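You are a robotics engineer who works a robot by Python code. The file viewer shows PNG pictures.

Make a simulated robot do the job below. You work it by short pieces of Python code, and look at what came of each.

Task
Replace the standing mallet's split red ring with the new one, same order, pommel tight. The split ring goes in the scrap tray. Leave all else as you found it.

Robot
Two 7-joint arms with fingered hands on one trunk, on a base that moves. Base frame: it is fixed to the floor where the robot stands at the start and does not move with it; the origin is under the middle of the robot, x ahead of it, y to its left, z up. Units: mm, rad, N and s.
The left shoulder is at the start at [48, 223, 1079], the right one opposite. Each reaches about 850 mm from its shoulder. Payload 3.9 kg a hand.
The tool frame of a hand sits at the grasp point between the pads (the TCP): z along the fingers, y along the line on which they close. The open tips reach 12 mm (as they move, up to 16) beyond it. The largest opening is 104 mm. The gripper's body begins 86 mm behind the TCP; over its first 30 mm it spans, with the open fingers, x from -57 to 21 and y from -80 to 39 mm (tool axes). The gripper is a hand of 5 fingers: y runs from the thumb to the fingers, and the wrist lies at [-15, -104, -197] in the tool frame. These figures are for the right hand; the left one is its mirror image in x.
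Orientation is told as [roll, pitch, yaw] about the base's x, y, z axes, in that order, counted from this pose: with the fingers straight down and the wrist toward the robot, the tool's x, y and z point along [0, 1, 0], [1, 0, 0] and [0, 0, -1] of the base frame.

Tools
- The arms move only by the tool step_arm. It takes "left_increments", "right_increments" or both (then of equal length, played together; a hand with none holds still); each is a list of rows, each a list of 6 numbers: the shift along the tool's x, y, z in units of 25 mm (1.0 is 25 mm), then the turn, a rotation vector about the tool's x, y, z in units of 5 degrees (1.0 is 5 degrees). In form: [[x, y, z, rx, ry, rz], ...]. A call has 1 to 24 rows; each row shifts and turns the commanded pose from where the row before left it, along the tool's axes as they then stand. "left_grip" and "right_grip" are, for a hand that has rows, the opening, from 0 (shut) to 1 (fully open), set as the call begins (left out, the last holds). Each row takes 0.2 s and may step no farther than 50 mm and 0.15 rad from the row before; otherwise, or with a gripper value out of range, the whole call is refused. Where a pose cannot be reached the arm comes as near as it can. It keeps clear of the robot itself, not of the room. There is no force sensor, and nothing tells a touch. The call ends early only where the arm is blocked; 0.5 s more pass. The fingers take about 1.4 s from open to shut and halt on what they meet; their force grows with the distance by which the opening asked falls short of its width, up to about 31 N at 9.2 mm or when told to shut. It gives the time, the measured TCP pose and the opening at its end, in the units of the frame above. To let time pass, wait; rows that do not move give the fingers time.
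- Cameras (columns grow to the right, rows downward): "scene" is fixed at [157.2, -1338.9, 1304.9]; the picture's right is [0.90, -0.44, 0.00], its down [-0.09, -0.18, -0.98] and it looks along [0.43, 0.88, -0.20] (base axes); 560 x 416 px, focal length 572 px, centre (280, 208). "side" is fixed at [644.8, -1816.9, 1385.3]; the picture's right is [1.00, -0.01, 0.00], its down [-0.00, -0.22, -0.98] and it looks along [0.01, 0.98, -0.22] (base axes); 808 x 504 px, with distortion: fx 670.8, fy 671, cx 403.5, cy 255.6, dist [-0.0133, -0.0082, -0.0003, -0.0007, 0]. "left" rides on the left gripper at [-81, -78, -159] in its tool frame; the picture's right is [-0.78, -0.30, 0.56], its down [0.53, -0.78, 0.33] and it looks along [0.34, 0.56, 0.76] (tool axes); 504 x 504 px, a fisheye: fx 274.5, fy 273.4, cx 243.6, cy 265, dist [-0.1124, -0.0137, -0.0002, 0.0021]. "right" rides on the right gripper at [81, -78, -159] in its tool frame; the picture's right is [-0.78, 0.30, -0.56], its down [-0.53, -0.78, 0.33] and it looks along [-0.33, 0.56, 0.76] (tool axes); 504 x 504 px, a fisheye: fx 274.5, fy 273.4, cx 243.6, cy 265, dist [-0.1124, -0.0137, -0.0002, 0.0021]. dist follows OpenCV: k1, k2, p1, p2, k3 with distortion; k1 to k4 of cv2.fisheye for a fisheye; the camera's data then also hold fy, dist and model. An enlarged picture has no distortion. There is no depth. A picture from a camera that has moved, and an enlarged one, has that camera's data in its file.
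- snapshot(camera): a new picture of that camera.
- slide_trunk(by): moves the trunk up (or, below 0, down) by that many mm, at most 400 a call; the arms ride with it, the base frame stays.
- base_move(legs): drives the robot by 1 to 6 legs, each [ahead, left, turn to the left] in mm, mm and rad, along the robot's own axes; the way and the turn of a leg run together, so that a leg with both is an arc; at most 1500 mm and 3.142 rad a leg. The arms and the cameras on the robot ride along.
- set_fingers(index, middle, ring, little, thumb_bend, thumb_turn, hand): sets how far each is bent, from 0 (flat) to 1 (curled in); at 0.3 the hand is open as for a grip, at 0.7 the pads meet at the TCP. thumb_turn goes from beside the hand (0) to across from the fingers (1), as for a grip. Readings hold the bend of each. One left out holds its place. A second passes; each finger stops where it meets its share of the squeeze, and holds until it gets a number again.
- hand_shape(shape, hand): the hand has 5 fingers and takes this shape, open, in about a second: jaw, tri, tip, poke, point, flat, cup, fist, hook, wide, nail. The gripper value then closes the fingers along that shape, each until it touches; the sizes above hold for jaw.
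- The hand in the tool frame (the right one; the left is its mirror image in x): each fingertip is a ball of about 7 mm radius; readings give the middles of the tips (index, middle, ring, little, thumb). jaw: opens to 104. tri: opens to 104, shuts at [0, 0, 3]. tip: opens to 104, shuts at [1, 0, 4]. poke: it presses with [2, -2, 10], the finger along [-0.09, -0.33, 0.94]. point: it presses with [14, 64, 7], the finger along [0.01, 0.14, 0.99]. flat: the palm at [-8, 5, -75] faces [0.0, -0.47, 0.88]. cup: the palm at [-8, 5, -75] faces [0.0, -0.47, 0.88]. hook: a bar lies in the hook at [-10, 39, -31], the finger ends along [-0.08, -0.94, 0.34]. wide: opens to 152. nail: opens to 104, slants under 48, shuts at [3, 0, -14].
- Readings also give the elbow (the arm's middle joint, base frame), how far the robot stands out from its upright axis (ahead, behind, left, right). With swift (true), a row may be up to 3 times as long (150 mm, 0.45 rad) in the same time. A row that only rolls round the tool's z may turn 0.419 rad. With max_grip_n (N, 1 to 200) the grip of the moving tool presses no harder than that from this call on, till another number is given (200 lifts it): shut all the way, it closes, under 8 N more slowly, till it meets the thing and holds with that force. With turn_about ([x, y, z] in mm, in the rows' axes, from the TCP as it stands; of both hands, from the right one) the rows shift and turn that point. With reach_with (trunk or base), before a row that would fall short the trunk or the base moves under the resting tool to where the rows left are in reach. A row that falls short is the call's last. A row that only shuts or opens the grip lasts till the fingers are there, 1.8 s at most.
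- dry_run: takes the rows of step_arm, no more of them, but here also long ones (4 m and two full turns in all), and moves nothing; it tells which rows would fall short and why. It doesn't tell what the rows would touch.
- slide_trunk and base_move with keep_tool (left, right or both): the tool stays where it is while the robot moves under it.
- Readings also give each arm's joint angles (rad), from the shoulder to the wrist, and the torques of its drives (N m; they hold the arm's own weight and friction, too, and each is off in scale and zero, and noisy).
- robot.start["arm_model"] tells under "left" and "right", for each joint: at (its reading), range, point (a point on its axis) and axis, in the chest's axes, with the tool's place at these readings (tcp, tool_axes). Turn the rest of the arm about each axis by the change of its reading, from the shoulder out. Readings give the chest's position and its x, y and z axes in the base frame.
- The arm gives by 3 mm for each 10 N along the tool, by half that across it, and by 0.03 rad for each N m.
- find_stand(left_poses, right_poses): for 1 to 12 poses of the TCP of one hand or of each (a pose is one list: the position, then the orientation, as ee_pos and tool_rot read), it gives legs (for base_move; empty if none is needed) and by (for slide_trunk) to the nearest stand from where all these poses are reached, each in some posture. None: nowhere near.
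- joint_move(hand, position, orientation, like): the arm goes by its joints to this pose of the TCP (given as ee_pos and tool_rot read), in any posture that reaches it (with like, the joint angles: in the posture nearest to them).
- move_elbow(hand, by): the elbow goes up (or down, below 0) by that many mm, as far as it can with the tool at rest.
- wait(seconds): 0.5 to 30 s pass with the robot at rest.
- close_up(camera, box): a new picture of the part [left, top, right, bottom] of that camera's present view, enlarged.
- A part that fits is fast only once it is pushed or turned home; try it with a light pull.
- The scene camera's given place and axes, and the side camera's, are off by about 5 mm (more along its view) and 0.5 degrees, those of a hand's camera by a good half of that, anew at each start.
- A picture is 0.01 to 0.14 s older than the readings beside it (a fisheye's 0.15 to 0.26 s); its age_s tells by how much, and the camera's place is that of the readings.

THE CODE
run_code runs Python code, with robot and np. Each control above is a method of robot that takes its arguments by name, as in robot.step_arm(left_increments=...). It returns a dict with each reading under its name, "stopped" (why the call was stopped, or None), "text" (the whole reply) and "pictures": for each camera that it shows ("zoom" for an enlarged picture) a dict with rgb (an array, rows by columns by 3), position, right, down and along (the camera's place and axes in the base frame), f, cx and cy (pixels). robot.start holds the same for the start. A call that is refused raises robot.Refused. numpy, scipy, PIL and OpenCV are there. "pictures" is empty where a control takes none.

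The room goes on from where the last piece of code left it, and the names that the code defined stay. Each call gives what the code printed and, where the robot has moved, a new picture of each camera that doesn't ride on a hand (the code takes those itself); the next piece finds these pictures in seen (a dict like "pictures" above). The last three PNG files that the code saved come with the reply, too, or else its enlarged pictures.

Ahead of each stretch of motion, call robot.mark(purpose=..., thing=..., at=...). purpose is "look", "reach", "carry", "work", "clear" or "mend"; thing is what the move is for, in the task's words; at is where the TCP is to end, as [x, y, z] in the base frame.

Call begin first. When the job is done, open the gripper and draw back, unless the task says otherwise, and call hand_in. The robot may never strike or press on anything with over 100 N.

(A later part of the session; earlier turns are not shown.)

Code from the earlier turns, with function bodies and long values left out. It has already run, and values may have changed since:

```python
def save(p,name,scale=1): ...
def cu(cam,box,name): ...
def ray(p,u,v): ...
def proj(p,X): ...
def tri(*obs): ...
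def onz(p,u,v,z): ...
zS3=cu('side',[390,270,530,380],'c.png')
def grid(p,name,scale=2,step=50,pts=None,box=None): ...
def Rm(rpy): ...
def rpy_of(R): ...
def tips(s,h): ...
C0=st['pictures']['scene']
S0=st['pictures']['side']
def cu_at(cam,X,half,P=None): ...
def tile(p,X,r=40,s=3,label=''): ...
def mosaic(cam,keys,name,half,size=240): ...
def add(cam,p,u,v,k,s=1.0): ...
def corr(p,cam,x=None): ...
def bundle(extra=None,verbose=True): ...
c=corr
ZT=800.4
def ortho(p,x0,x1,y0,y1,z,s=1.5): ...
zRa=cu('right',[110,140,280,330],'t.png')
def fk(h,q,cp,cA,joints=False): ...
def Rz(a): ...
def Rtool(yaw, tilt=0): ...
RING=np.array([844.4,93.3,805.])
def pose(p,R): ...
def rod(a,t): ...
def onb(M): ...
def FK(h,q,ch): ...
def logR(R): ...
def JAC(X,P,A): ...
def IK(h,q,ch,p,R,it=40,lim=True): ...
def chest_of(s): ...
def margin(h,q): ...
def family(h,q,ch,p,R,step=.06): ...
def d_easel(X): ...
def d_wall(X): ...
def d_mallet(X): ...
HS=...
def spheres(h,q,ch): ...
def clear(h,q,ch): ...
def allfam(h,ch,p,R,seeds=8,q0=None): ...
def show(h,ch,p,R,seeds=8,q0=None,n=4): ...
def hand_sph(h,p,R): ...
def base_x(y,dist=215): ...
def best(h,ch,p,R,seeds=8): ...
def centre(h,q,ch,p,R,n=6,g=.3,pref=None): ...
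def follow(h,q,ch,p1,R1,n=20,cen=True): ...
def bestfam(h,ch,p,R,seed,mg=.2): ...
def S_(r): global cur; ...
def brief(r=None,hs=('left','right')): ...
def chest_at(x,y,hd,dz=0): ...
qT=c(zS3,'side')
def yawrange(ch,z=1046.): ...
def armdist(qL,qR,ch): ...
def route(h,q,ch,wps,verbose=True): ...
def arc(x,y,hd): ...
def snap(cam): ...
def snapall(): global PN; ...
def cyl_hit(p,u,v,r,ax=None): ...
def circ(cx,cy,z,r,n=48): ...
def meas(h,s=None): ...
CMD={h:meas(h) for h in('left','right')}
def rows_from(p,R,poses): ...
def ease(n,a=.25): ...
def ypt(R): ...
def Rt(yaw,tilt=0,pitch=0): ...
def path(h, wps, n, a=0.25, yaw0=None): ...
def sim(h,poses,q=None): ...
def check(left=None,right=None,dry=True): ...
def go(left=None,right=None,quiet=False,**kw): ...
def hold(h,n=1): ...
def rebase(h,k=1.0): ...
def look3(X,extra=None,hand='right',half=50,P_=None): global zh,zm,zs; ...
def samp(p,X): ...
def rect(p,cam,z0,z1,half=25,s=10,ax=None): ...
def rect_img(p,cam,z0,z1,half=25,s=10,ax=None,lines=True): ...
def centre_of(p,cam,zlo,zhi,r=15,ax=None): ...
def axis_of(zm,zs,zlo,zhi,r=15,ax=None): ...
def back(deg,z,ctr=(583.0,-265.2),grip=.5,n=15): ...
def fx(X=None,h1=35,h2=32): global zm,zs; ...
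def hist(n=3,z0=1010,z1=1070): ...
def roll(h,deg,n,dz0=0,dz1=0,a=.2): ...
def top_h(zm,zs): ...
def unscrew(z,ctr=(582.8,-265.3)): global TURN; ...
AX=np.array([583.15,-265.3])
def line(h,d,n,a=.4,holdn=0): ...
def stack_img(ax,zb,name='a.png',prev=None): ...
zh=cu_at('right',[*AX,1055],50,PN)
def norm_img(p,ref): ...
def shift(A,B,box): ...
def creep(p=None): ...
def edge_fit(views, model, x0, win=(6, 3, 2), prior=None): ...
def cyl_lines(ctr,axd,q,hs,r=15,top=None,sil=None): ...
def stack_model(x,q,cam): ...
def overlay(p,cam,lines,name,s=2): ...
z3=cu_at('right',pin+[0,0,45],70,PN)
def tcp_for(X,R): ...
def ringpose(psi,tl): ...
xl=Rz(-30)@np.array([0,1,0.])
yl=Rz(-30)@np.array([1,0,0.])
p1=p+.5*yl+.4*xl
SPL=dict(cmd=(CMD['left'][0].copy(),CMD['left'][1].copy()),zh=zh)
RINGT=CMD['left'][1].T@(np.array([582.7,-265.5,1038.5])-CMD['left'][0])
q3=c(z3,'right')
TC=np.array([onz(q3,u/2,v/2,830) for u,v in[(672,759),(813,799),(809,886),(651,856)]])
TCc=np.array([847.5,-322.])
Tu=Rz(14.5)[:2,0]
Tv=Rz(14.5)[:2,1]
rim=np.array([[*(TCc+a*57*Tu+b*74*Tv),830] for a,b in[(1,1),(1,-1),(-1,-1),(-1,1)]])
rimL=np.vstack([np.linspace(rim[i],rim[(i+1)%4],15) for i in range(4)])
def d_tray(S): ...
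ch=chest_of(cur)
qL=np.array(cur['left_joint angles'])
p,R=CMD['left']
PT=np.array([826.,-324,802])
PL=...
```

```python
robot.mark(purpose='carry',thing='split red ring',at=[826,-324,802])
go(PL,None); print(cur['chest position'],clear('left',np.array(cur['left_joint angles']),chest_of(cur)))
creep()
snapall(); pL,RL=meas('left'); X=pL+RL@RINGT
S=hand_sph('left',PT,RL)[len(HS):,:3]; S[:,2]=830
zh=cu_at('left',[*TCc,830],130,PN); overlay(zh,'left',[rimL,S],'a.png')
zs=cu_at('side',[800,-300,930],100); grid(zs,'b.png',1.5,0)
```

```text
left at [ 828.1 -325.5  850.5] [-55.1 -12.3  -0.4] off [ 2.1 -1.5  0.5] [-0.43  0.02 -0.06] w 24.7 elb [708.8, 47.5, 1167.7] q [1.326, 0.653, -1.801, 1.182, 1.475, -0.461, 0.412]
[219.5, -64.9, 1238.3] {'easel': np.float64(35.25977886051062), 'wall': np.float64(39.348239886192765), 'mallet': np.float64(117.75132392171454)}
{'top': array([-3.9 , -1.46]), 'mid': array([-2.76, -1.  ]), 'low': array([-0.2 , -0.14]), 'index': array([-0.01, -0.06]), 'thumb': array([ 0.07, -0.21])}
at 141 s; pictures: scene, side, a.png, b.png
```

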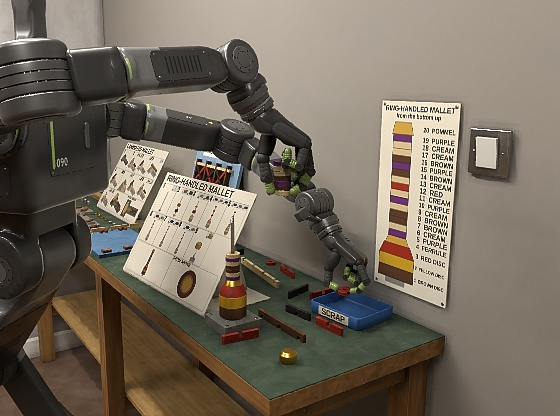

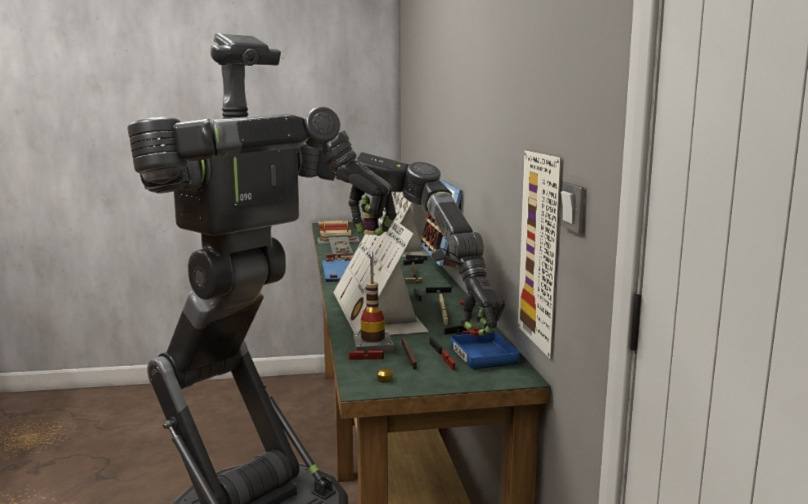

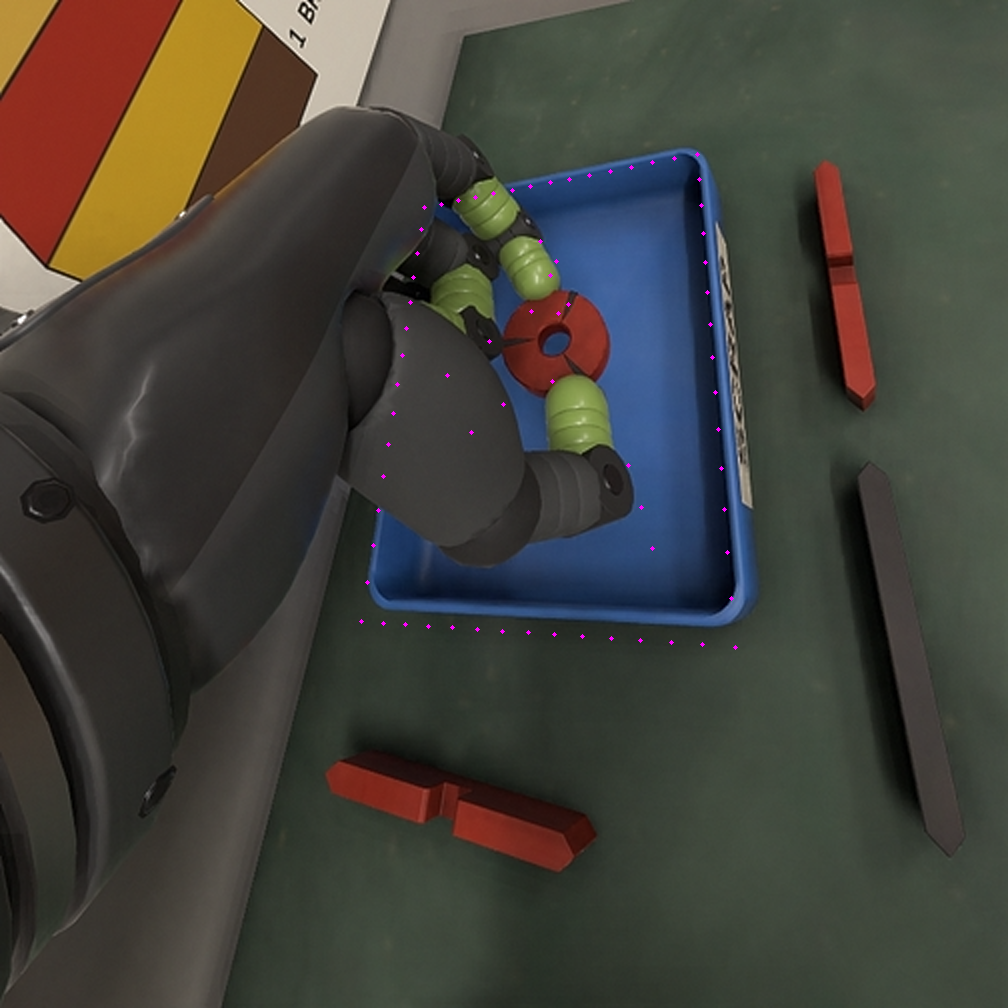

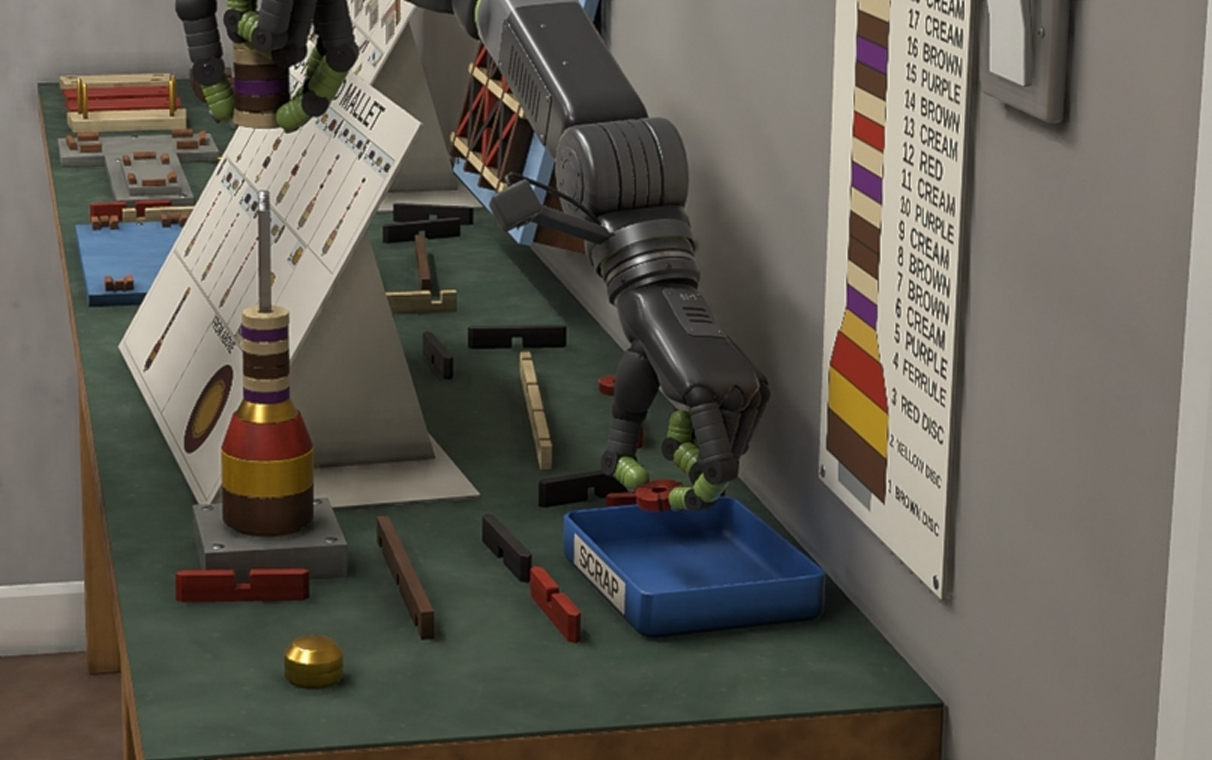

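```python
PL=path('left',[(823.3,-327.5,802,-55,-12)],6,a=.45); check(PL,None,False)
go(PL,None)
robot.mark(purpose='clear',thing='split red ring',at=[823,-327,870])
go(hold('left'),None,left_grip=.39); print(cur['left_fingertips'],cur['left_joint torques'])
creep()
snapall(); zh=cu_at('left',[*TCc,815],110,PN); grid(zh,'a.png',2,0)
zs=cu_at('side',[830,-320,830],50); grid(zs,'b.png',1.5,0)
```

```text
left err 0.000 mg 0.76 [ 1.24  0.58 -1.8   1.06  1.49 -0.4   0.36] elb [ 703.   34. 1138.] {'easel': 26, 'wall': 42, 'mallet': 113} step 11.7 mm 0.000 rad
arm distance 224
left at [ 823.2 -329.4  801.5] [-55.  -12.4  -0.2] off [-0.1 -1.9 -0.5] [-0.44  0.22  0.05] w 24.7 elb [700.0, 37.5, 1135.3] q [1.222, 0.586, -1.777, 1.063, 1.499, -0.396, 0.335]
left at [ 823.5 -329.1  801.7] [-55.  -12.4  -0.2] off [ 0.2 -1.6 -0.3] [-0.44  0.22  0.05] w 40.6 elb [700.0, 37.5, 1135.3] q [1.223, 0.588, -1.777, 1.063, 1.497, -0.396, 0.337]
[[-1.6, 26.6, -13.9], [9.4, -3.9, -47.2], [24.8, -8.2, -56.9], [36.8, -8.9, -62.5], [-1.1, -28.1, -15.6]] [17.3, 2.27, 7.09, -0.7, -0.04, 0.77, 0.08]
{'top': array([-4.03, -1.51]), 'mid': array([-2.87, -1.1 ]), 'low': array([-0.2 , -0.15]), 'index': array([-0.03, -0.03]), 'thumb': array([ 0.09, -0.21])}
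at 144 s; pictures: scene, side, a.png, b.png
```

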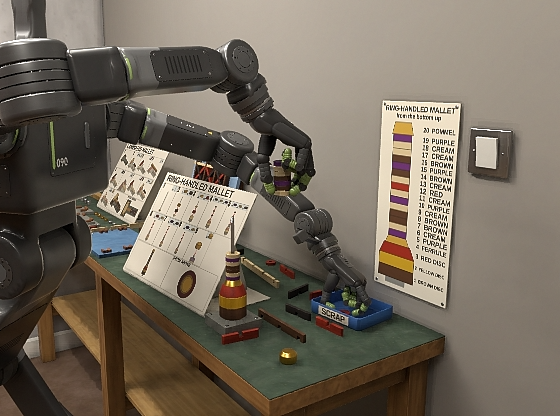

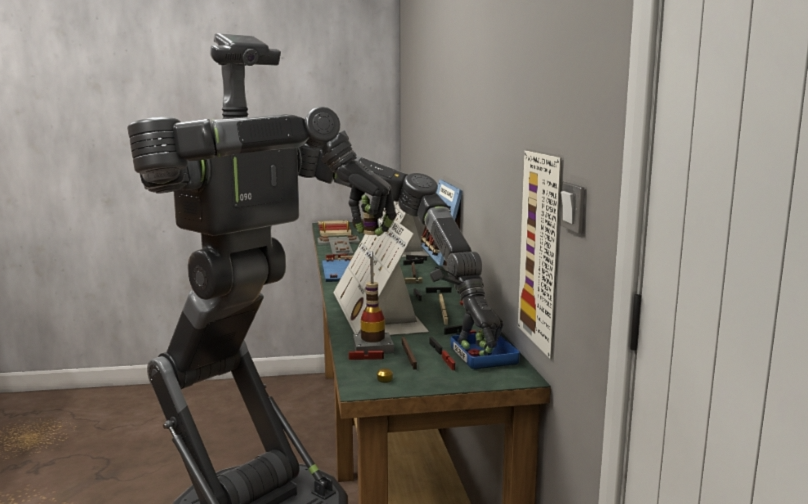

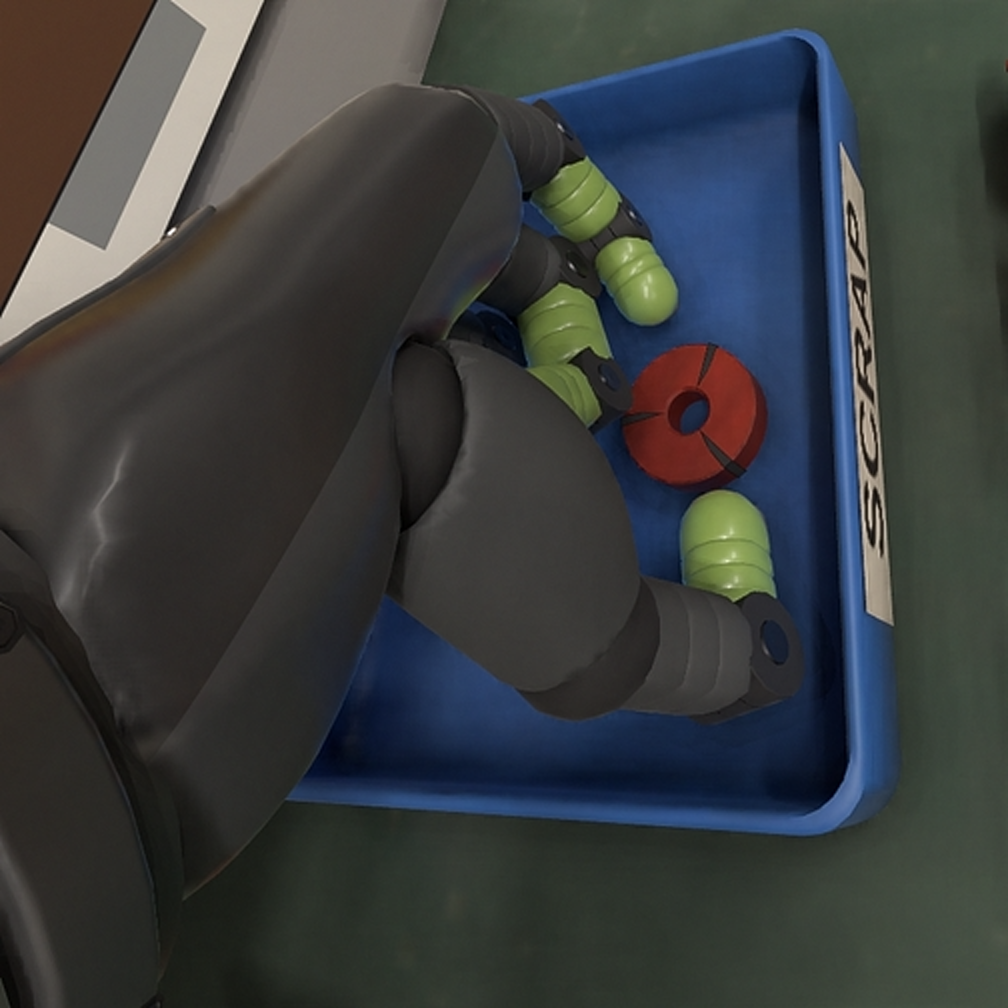

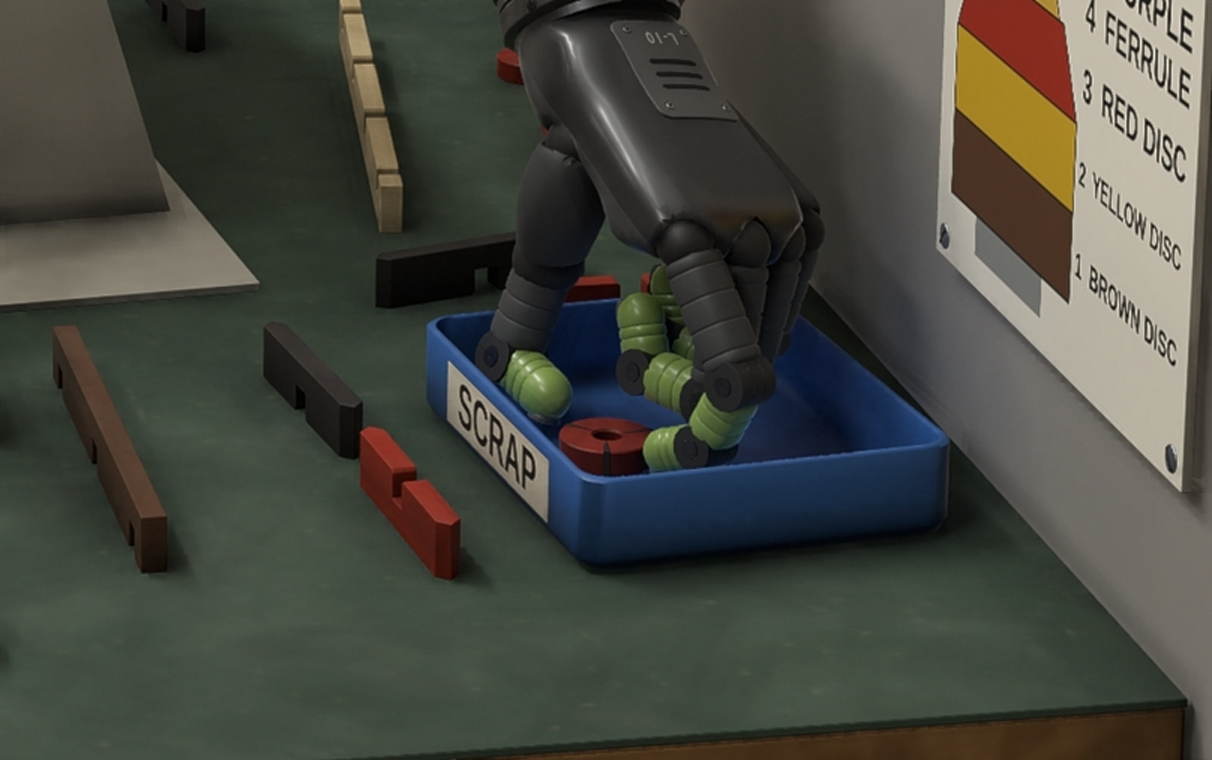

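```python
print('blue board',tri((c(C0,'scene'),246,149),(c(S0,'side'),462,187)),'2nd easel',tri((c(C0,'scene'),169,152),(c(S0,'side'),418,186)))
def clear(h,q,ch):
    X,T,_,_=FK(h,q,ch); A=spheres(h,q,ch)[len(HS):]; H=hand_sph(h,X,T)
    f=lambda d,S:(d(S[:,:3])-S[:,3]).min()
    return dict(easelArm=f(d_easel,A),easelHand=f(d_easel,H),wallArm=f(d_wall,A),wallHand=f(d_wall,H),mallet=f(d_mallet,np.vstack([A,H[:3]])))
def ringpose(psi,tl,z=ZT+4): R=Rtool(8.6+psi,tl); return np.array([RING[0],RING[1],z])-R@RINGT,R
pr,Rr=ringpose(66,-15.5); print(pr)
W1=[(823,-327,860,-55,-12),(815,-270,980,-30,-12),(795,-90,1030,20,-13),(812,60,985,58,-15),(pr[0]-14,pr[1]-2,900,72,-15.5)]
PL=path('left',W1,24,a=.2); Q=check(PL,None)
ch=chest_of(cur)
for (p,R),q in list(zip(PL,Q['left']))[::2]+[(PL[-1],Q['left'][-1])]: print(p.round(),int(ypt(R)[0]),q.round(2),{k:int(v) for k,v in clear('left',q,ch).items()})
route('left',Q['left'][-1],ch,[('pre',pr+[-5,0,25],Rr),('ring',pr,Rr)]);
```

```text
blue board (array([ 848.3,  285. , 1121.8]), [4.6, 4.6]) 2nd easel (array([ 722.9,  709.1, 1073.1]), [5.3, 5.3])
[845.84298973  92.89186268 793.13940213]
left err 0.000 mg 0.19 [ 1.42  1.38 -1.91  1.98  0.82 -1.62  2.81] elb [ 659.  274. 1218.] {'easelArm': 26, 'easelHand': 51, 'wallArm': 51, 'wallHand': 17, 'mallet': 112} step 41.3 mm 0.154 rad
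arm distance 189
every row is in reach
left fingertips at the last pose, as now bent (base frame): [[838.0, 117.0, 911.0], [810.0, 93.0, 942.0], [792.0, 95.0, 947.0], [780.0, 98.0, 950.0], [820.0, 64.0, 914.0]]
[ 823. -327.  809.] -55 [ 1.24  0.59 -1.79  1.08  1.47 -0.41  0.38] {'easelArm': 26, 'easelHand': 114, 'wallArm': 51, 'wallHand': 45, 'mallet': 113}
[ 823. -327.  856.] -55 [ 1.34  0.65 -1.79  1.21  1.43 -0.49  0.47] {'easelArm': 36, 'easelHand': 107, 'wallArm': 51, 'wallHand': 45, 'mallet': 112}
[ 820. -308.  930.] -45 [ 1.49  0.78 -1.81  1.47  1.18 -0.65  0.89] {'easelArm': 53, 'easelHand': 92, 'wallArm': 71, 'wallHand': 47, 'mallet': 118}
[ 815. -268.  981.] -29 [ 1.57  0.9  -1.78  1.73  0.97 -0.92  1.34] {'easelArm': 62, 'easelHand': 70, 'wallArm': 102, 'wallHand': 55, 'mallet': 140}
[ 809. -226. 1003.] -15 [ 1.61  0.99 -1.76  1.89  0.89 -1.13  1.6 ] {'easelArm': 65, 'easelHand': 61, 'wallArm': 103, 'wallHand': 53, 'mallet': 154}
[ 801. -176. 1019.] -2 [ 1.64  1.09 -1.75  2.04  0.86 -1.33  1.82] {'easelArm': 58, 'easelHand': 54, 'wallArm': 107, 'wallHand': 49, 'mallet': 171}
[ 796. -124. 1028.] 11 [ 1.66  1.18 -1.74  2.15  0.87 -1.51  2.  ] {'easelArm': 55, 'easelHand': 53, 'wallArm': 114, 'wallHand': 46, 'mallet': 192}
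[ 795.  -71. 1029.] 24 [ 1.67  1.27 -1.74  2.22  0.87 -1.64  2.17] {'easelArm': 56, 'easelHand': 62, 'wallArm': 123, 'wallHand': 43, 'mallet': 212}
[ 800.  -13. 1019.] 38 [ 1.64  1.38 -1.76  2.25  0.86 -1.72  2.32] {'easelArm': 52, 'easelHand': 66, 'wallArm': 136, 'wallHand': 36, 'mallet': 231}
[808.  41. 998.] 51 [ 1.6   1.47 -1.79  2.23  0.84 -1.75  2.46] {'easelArm': 51, 'easelHand': 64, 'wallArm': 139, 'wallHand': 30, 'mallet': 247}
[819.  75. 959.] 63 [ 1.53  1.46 -1.85  2.14  0.83 -1.72  2.64] {'easelArm': 43, 'easelHand': 62, 'wallArm': 116, 'wallHand': 24, 'mallet': 250}
[830.  89. 907.] 71 [ 1.44  1.4  -1.91  2.    0.82 -1.63  2.79] {'easelArm': 26, 'easelHand': 75, 'wallArm': 96, 'wallHand': 18, 'mallet': 250}
[832.  91. 900.] 72 [ 1.42  1.38 -1.91  1.98  0.82 -1.62  2.81] {'easelArm': 27, 'easelHand': 79, 'wallArm': 93, 'wallHand': 17, 'mallet': 251}
pre       err 0.000 mg 0.06 [ 1.27  1.24 -1.98  1.77  0.79 -1.45  2.95] elb [ 679.  238. 1192.] {'easelArm': 27, 'easelHand': 80, 'wallArm': 80, 'wallHand': 10, 'mallet': 251}
ring      err 0.000 mg 0.04 [ 1.23  1.19 -1.99  1.69  0.78 -1.39  2.97] elb [ 684.  225. 1182.] {'easelArm': 45, 'easelHand': 90, 'wallArm': 75, 'wallHand': 5, 'mallet': 255}
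at 144 s; pictures: scene, side
```

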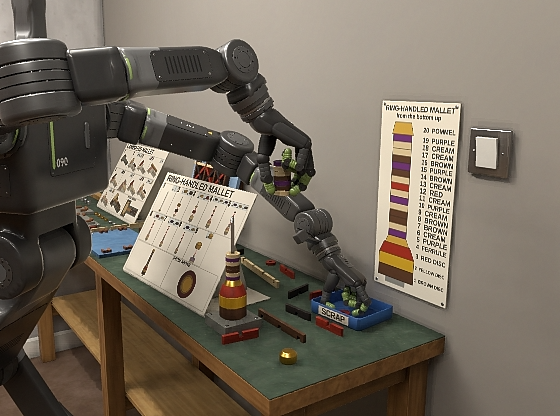

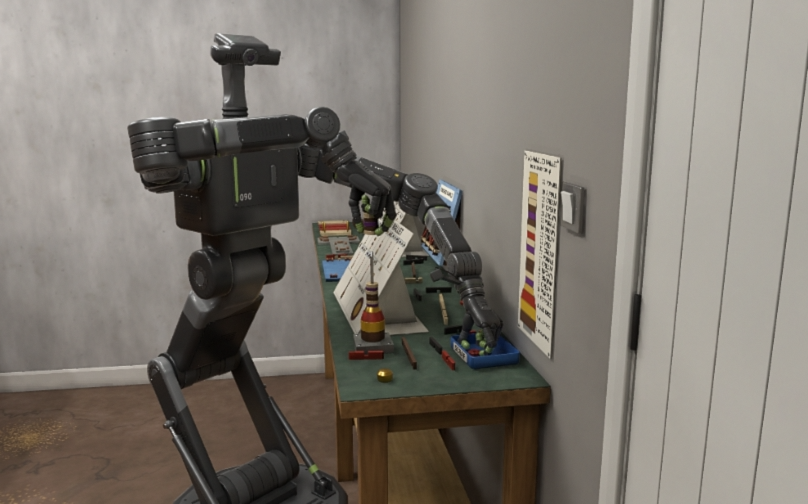

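```python
W1=[(823,-327,860,-55,-12),(815,-270,980,-30,-12),(797,-90,1030,20,-13),(816,60,985,56,-15),(pr[0]-10,pr[1]-2,890,71,-15.5)]
PL=path('left',W1,24,a=.14); Q=check(PL,None,False)
robot.mark(purpose='reach',thing='new red ring',at=[846,93,793])
go(PL,None); print(cur['chest position'],clear('left',np.array(cur['left_joint angles']),chest_of(cur)))
creep()
snapall(); zh=cu_at('left',RING,60,PN); overlay(zh,'left',[circ(RING[0],RING[1],808.6,15),circ(RING[0],RING[1],808.6,5.5,12)],'a.png')
zs=cu_at('side',[800,50,950],85); grid(zs,'b.png',1.5,0); grid(PN['left'],'c.png',2,0)
```

```text
left err 0.000 mg 0.20 [ 1.41  1.37 -1.93  1.95  0.8  -1.58  2.8 ] elb [ 661.  271. 1216.] {'easelArm': 27, 'easelHand': 52, 'wallArm': 51, 'wallHand': 12, 'mallet': 112} step 39.1 mm 0.147 rad
arm distance 189
left at [837.6  90.4 889.6] [ 71.  -15.2   0.1] off [ 1.8 -0.5 -0.4] [-0.02  0.28 -0.07] w 40.6 elb [655.6, 270.6, 1216.2] q [1.363, 1.368, -1.881, 1.941, 0.801, -1.581, 2.796]
[217.7, -63.7, 1240.2] {'easelArm': np.float64(29.903373306463948), 'easelHand': np.float64(86.16889824092618), 'wallArm': np.float64(89.3339080455458), 'wallHand': np.float64(11.880826218545423), 'mallet': np.float64(253.93866043318195)}
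{'top': array([-5.53, -2.22]), 'mid': array([-3.98, -1.6 ]), 'low': array([-0.28, -0.22]), 'index': array([-0.05, -0.08]), 'thumb': array([ 0.08, -0.26])}
at 151 s; pictures: scene, side, a.png, b.png, c.png
```

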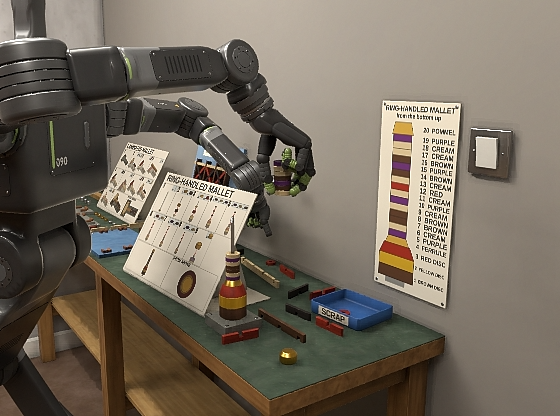

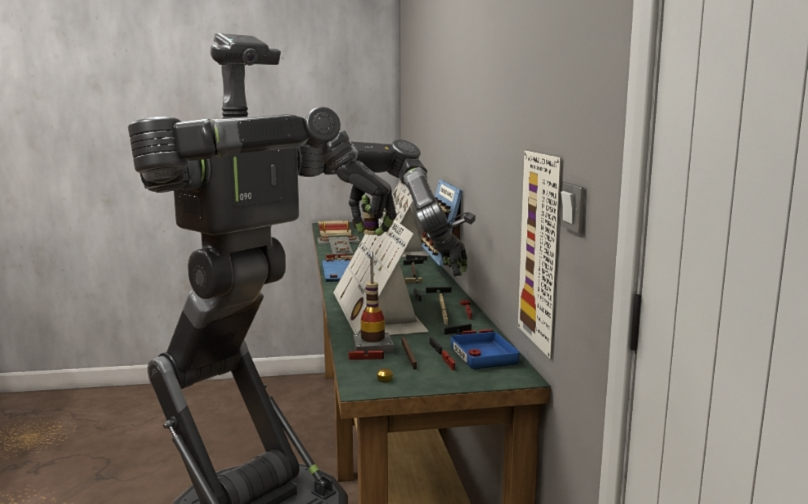

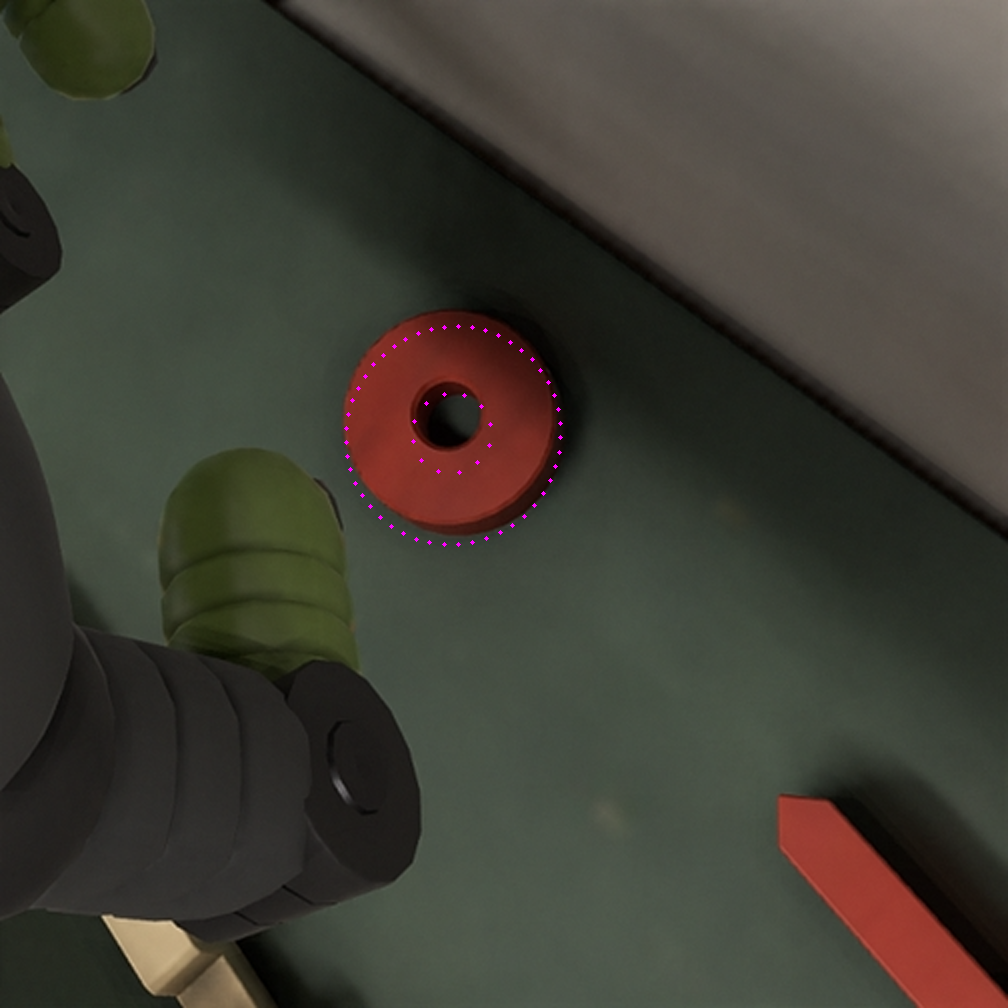

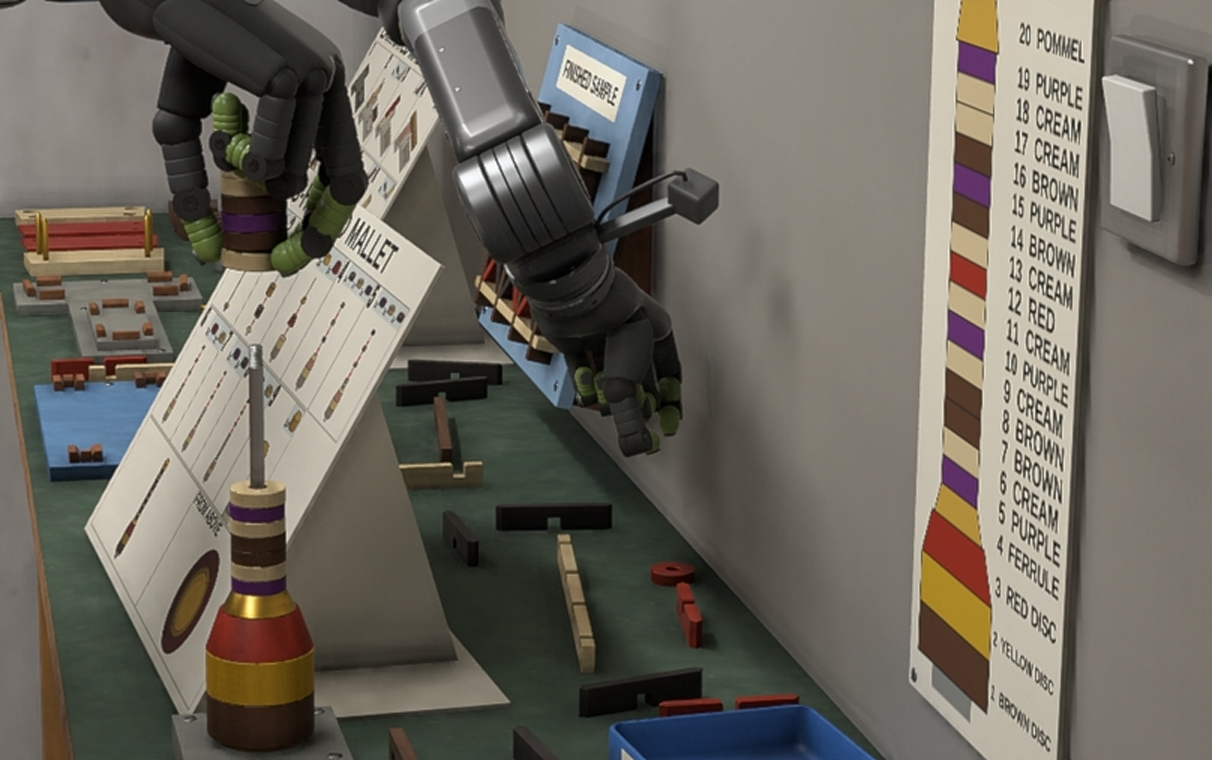

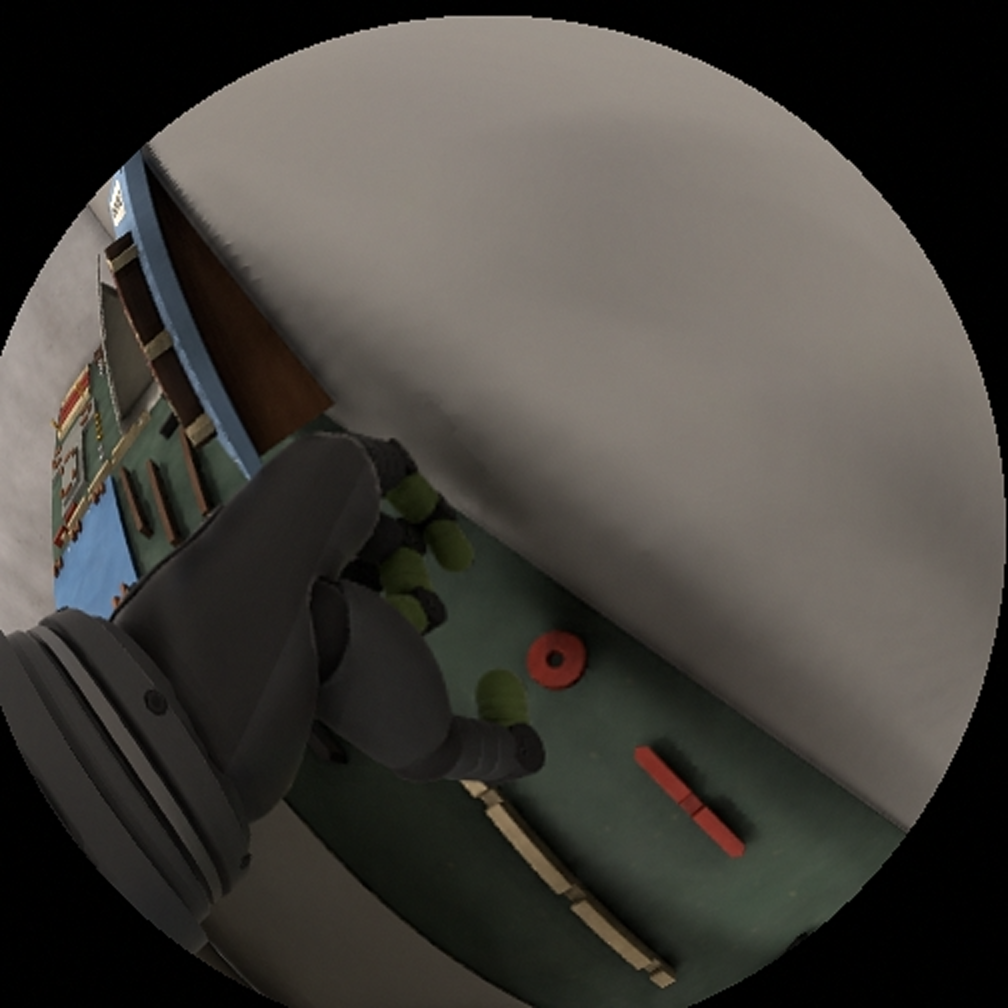

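```python
q=c(zh,'left')
print('ring',onz(q,448.5/2,416/2,808.6),'wall',onz(q,280/2,0,ZT),onz(q,1000/2,528/2,ZT),'red piece end',onz(q,780/2,797/2,ZT+20),onz(q,832/2,800/2,ZT+20),onz(q,780/2,846/2,ZT+20))
for uv in[(280/2,0),(1000/2,528/2)]: print(d_wall(onz(q,*uv,ZT)))
rebase('left',.5)
Rr=Rtool(74,-15.5); pr=np.array([844.6,95,ZT+4])-Rr@RINGT
PL=path('left',[(pr[0]-5,pr[1]-.5,pr[2]+27,74,-15.5)],8,a=.4); PL+=[PL[-1]]; check(PL,None,False)
go(PL,None)
snapall(); zh=cu_at('left',RING,75,PN); overlay(zh,'left',[circ(RING[0],RING[1],808.6,15),tips(cur,'left')],'a.png')
zs=cu_at('side',[840,90,835],32); overlay(zs,'side',[circ(RING[0],RING[1],808.6,15),tips(cur,'left')],'b.png',1.5)
zm=cu_at('scene',[840,90,830],35); overlay(zm,'scene',[circ(RING[0],RING[1],808.6,15),tips(cur,'left')],'c.png')
```

```text
ring [845.6  95.2 808.6] wall [870.1 168.9 800.4] [888.6  39.2 800.4] red piece end [845.2  32.  820.4] [849.4  28.2 820.4] [841.6  28.4 820.4]
-2.68149358077631
-1.5787525854967872
left err 0.000 mg 0.08 [ 1.24  1.24 -1.94  1.77  0.78 -1.45  2.92] elb [ 676.  241. 1191.] {'easelArm': 30, 'easelHand': 87, 'wallArm': 81, 'wallHand': 9, 'mallet': 253} step 12.2 mm 0.009 rad
arm distance 342
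left at [842.3  92.1 818.6] [ 74.  -15.5   0.2] off [ 1.3 -2.  -1.5] [-0.16  0.08 -0.03] w 40.6 elb [677.3, 239.1, 1193.6] q [1.274, 1.244, -1.976, 1.772, 0.791, -1.44, 2.932]
at 153 s; pictures: scene, side, a.png, b.png, c.png
```

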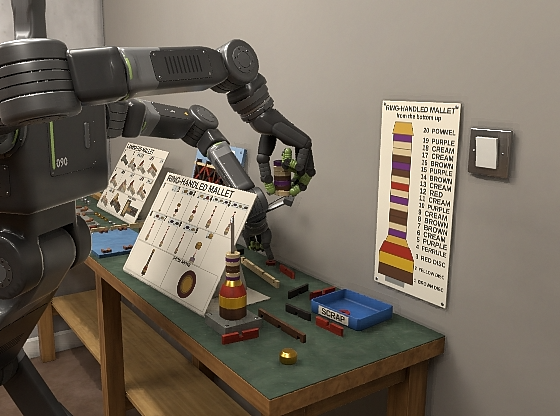

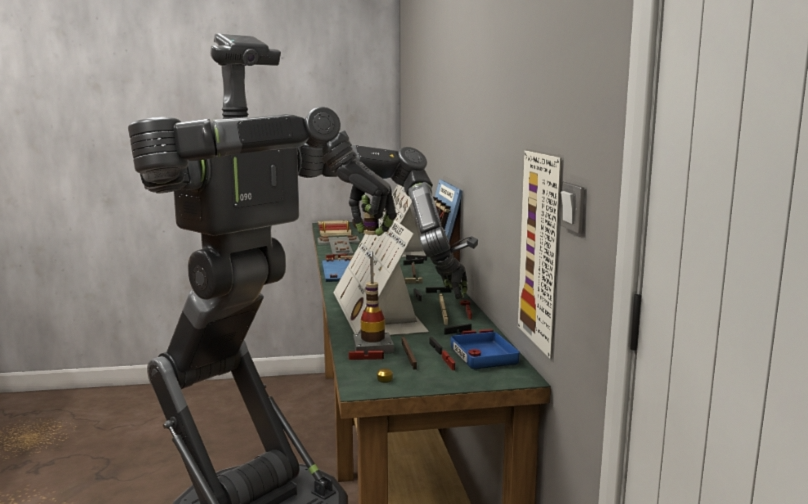

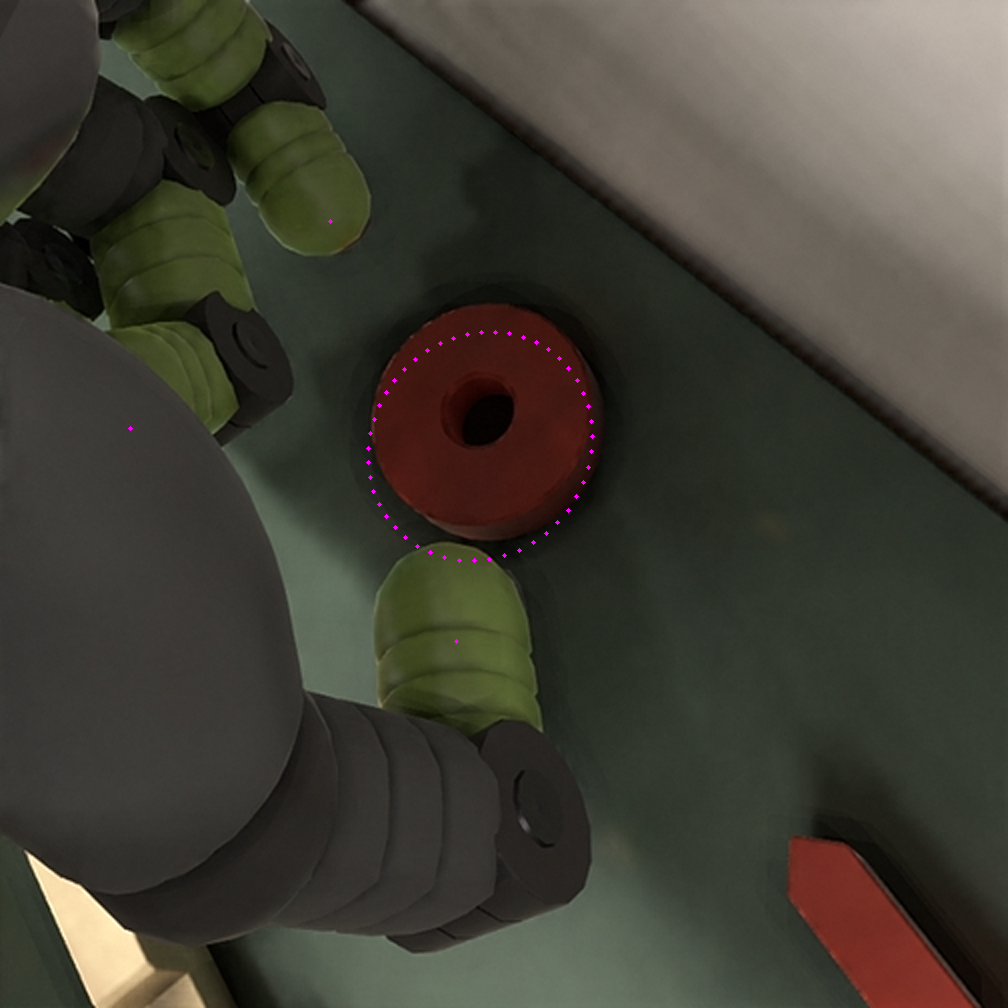

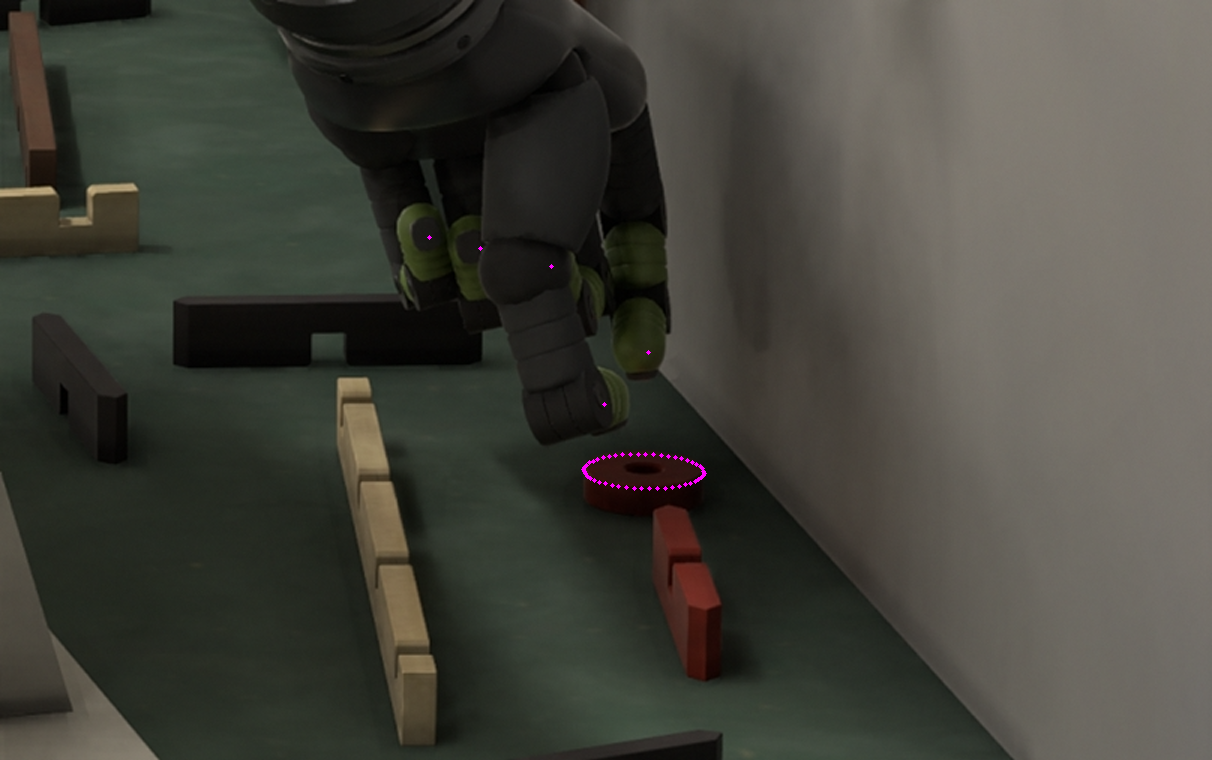

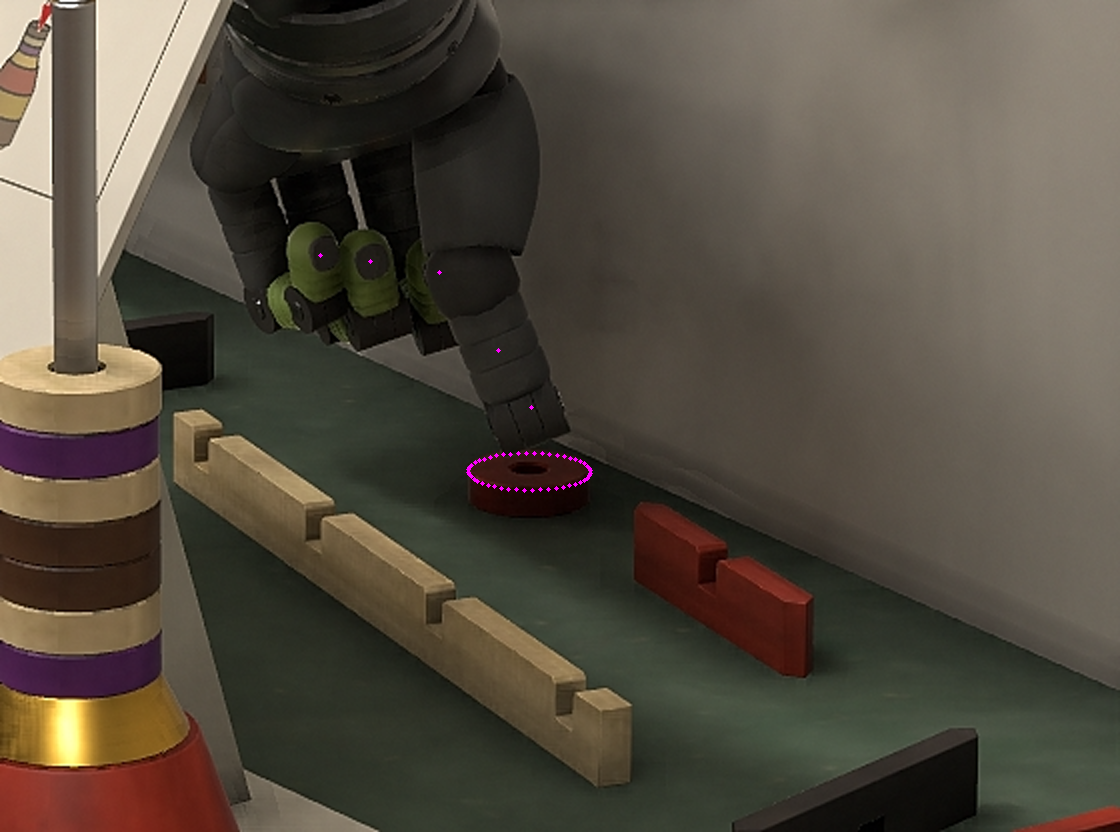

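```python
def ring_model_fixed(axd):
    def m(x,q,cam):
        a=np.array(axd(x),float); a/=np.linalg.norm(a); top=x[:3]
        L=cyl_lines(top,a,q,[-7.7],14.9,-.3,None)
        u=np.cross(a,[1,0,0]); u/=np.linalg.norm(u); w=np.cross(a,u); t=np.linspace(0,2*np.pi,24,endpoint=False)
        L.append(top+5.55*(np.outer(np.cos(t),u)+np.outer(np.sin(t),w)))
        return L
    return m
def in_cam(p,cam,X):
    q=c(p,cam); return np.array([q['right'],q['down'],q['along']])@(np.array(X)-q['position'])
def from_cam(p,cam,Xc):
    q=c(p,cam); return np.array([q['right'],q['down'],q['along']]).T@Xc+q['position']
mF=ring_model_fixed(lambda x:[0,0,1])
xr,e,n=edge_fit([(zh,'left',None)],mF,onz(c(zh,'left'),480/2,413/2,808.6),win=(6,3,2)); print('new',xr.round(2),e,n)
zr=SPL['zh']; xs_,e,n=edge_fit([(zr,'left',None)],mF,onz(c(zr,'left'),438/2,377/2,1042.5),win=(8,4,2)); print('split',xs_.round(2),e,n)
overlay(zh,'left',mF(xr,c(zh,'left'),'left'),'a.png'); overlay(zr,'left',mF(xs_,c(zr,'left'),'left'),'b.png')
# centre of the split ring in camera axes; where that point is now
cs=in_cam(zr,'left',xs_-[0,0,4]); now=from_cam(zh,'left',cs); print('pinch point now',now.round(1),'to go',(xr-[0,0,4]-now).round(1))
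q=c(zh,'left'); print('on table plane',onz(q,*proj(q,xr),808.6))
xf,e,n=edge_fit([(zs,'side',None),(zm,'scene',None)],lambda x,q,cam:cyl_lines(x[:3],np.array([0,0,1.]),q,[-7.9],14.9,-.2,(-7,-1)),[844.4,95,808.8],win=(6,3,2)); print('fixed',xf.round(2),e,n)
```

```text
new [846.87  97.23 807.5 ] 0.09284627456946211 63
split [ 583.35 -265.2  1041.9 ] 0.11041027535306891 53
pinch point now [839.8  94.7 829.9] to go [  7.    2.5 -26.4]
on table plane [846.9  96.7 808.6]
fixed [844.17  93.31 809.48] 0.08513592128639619 98
at 153 s; pictures: a.png, b.png
```

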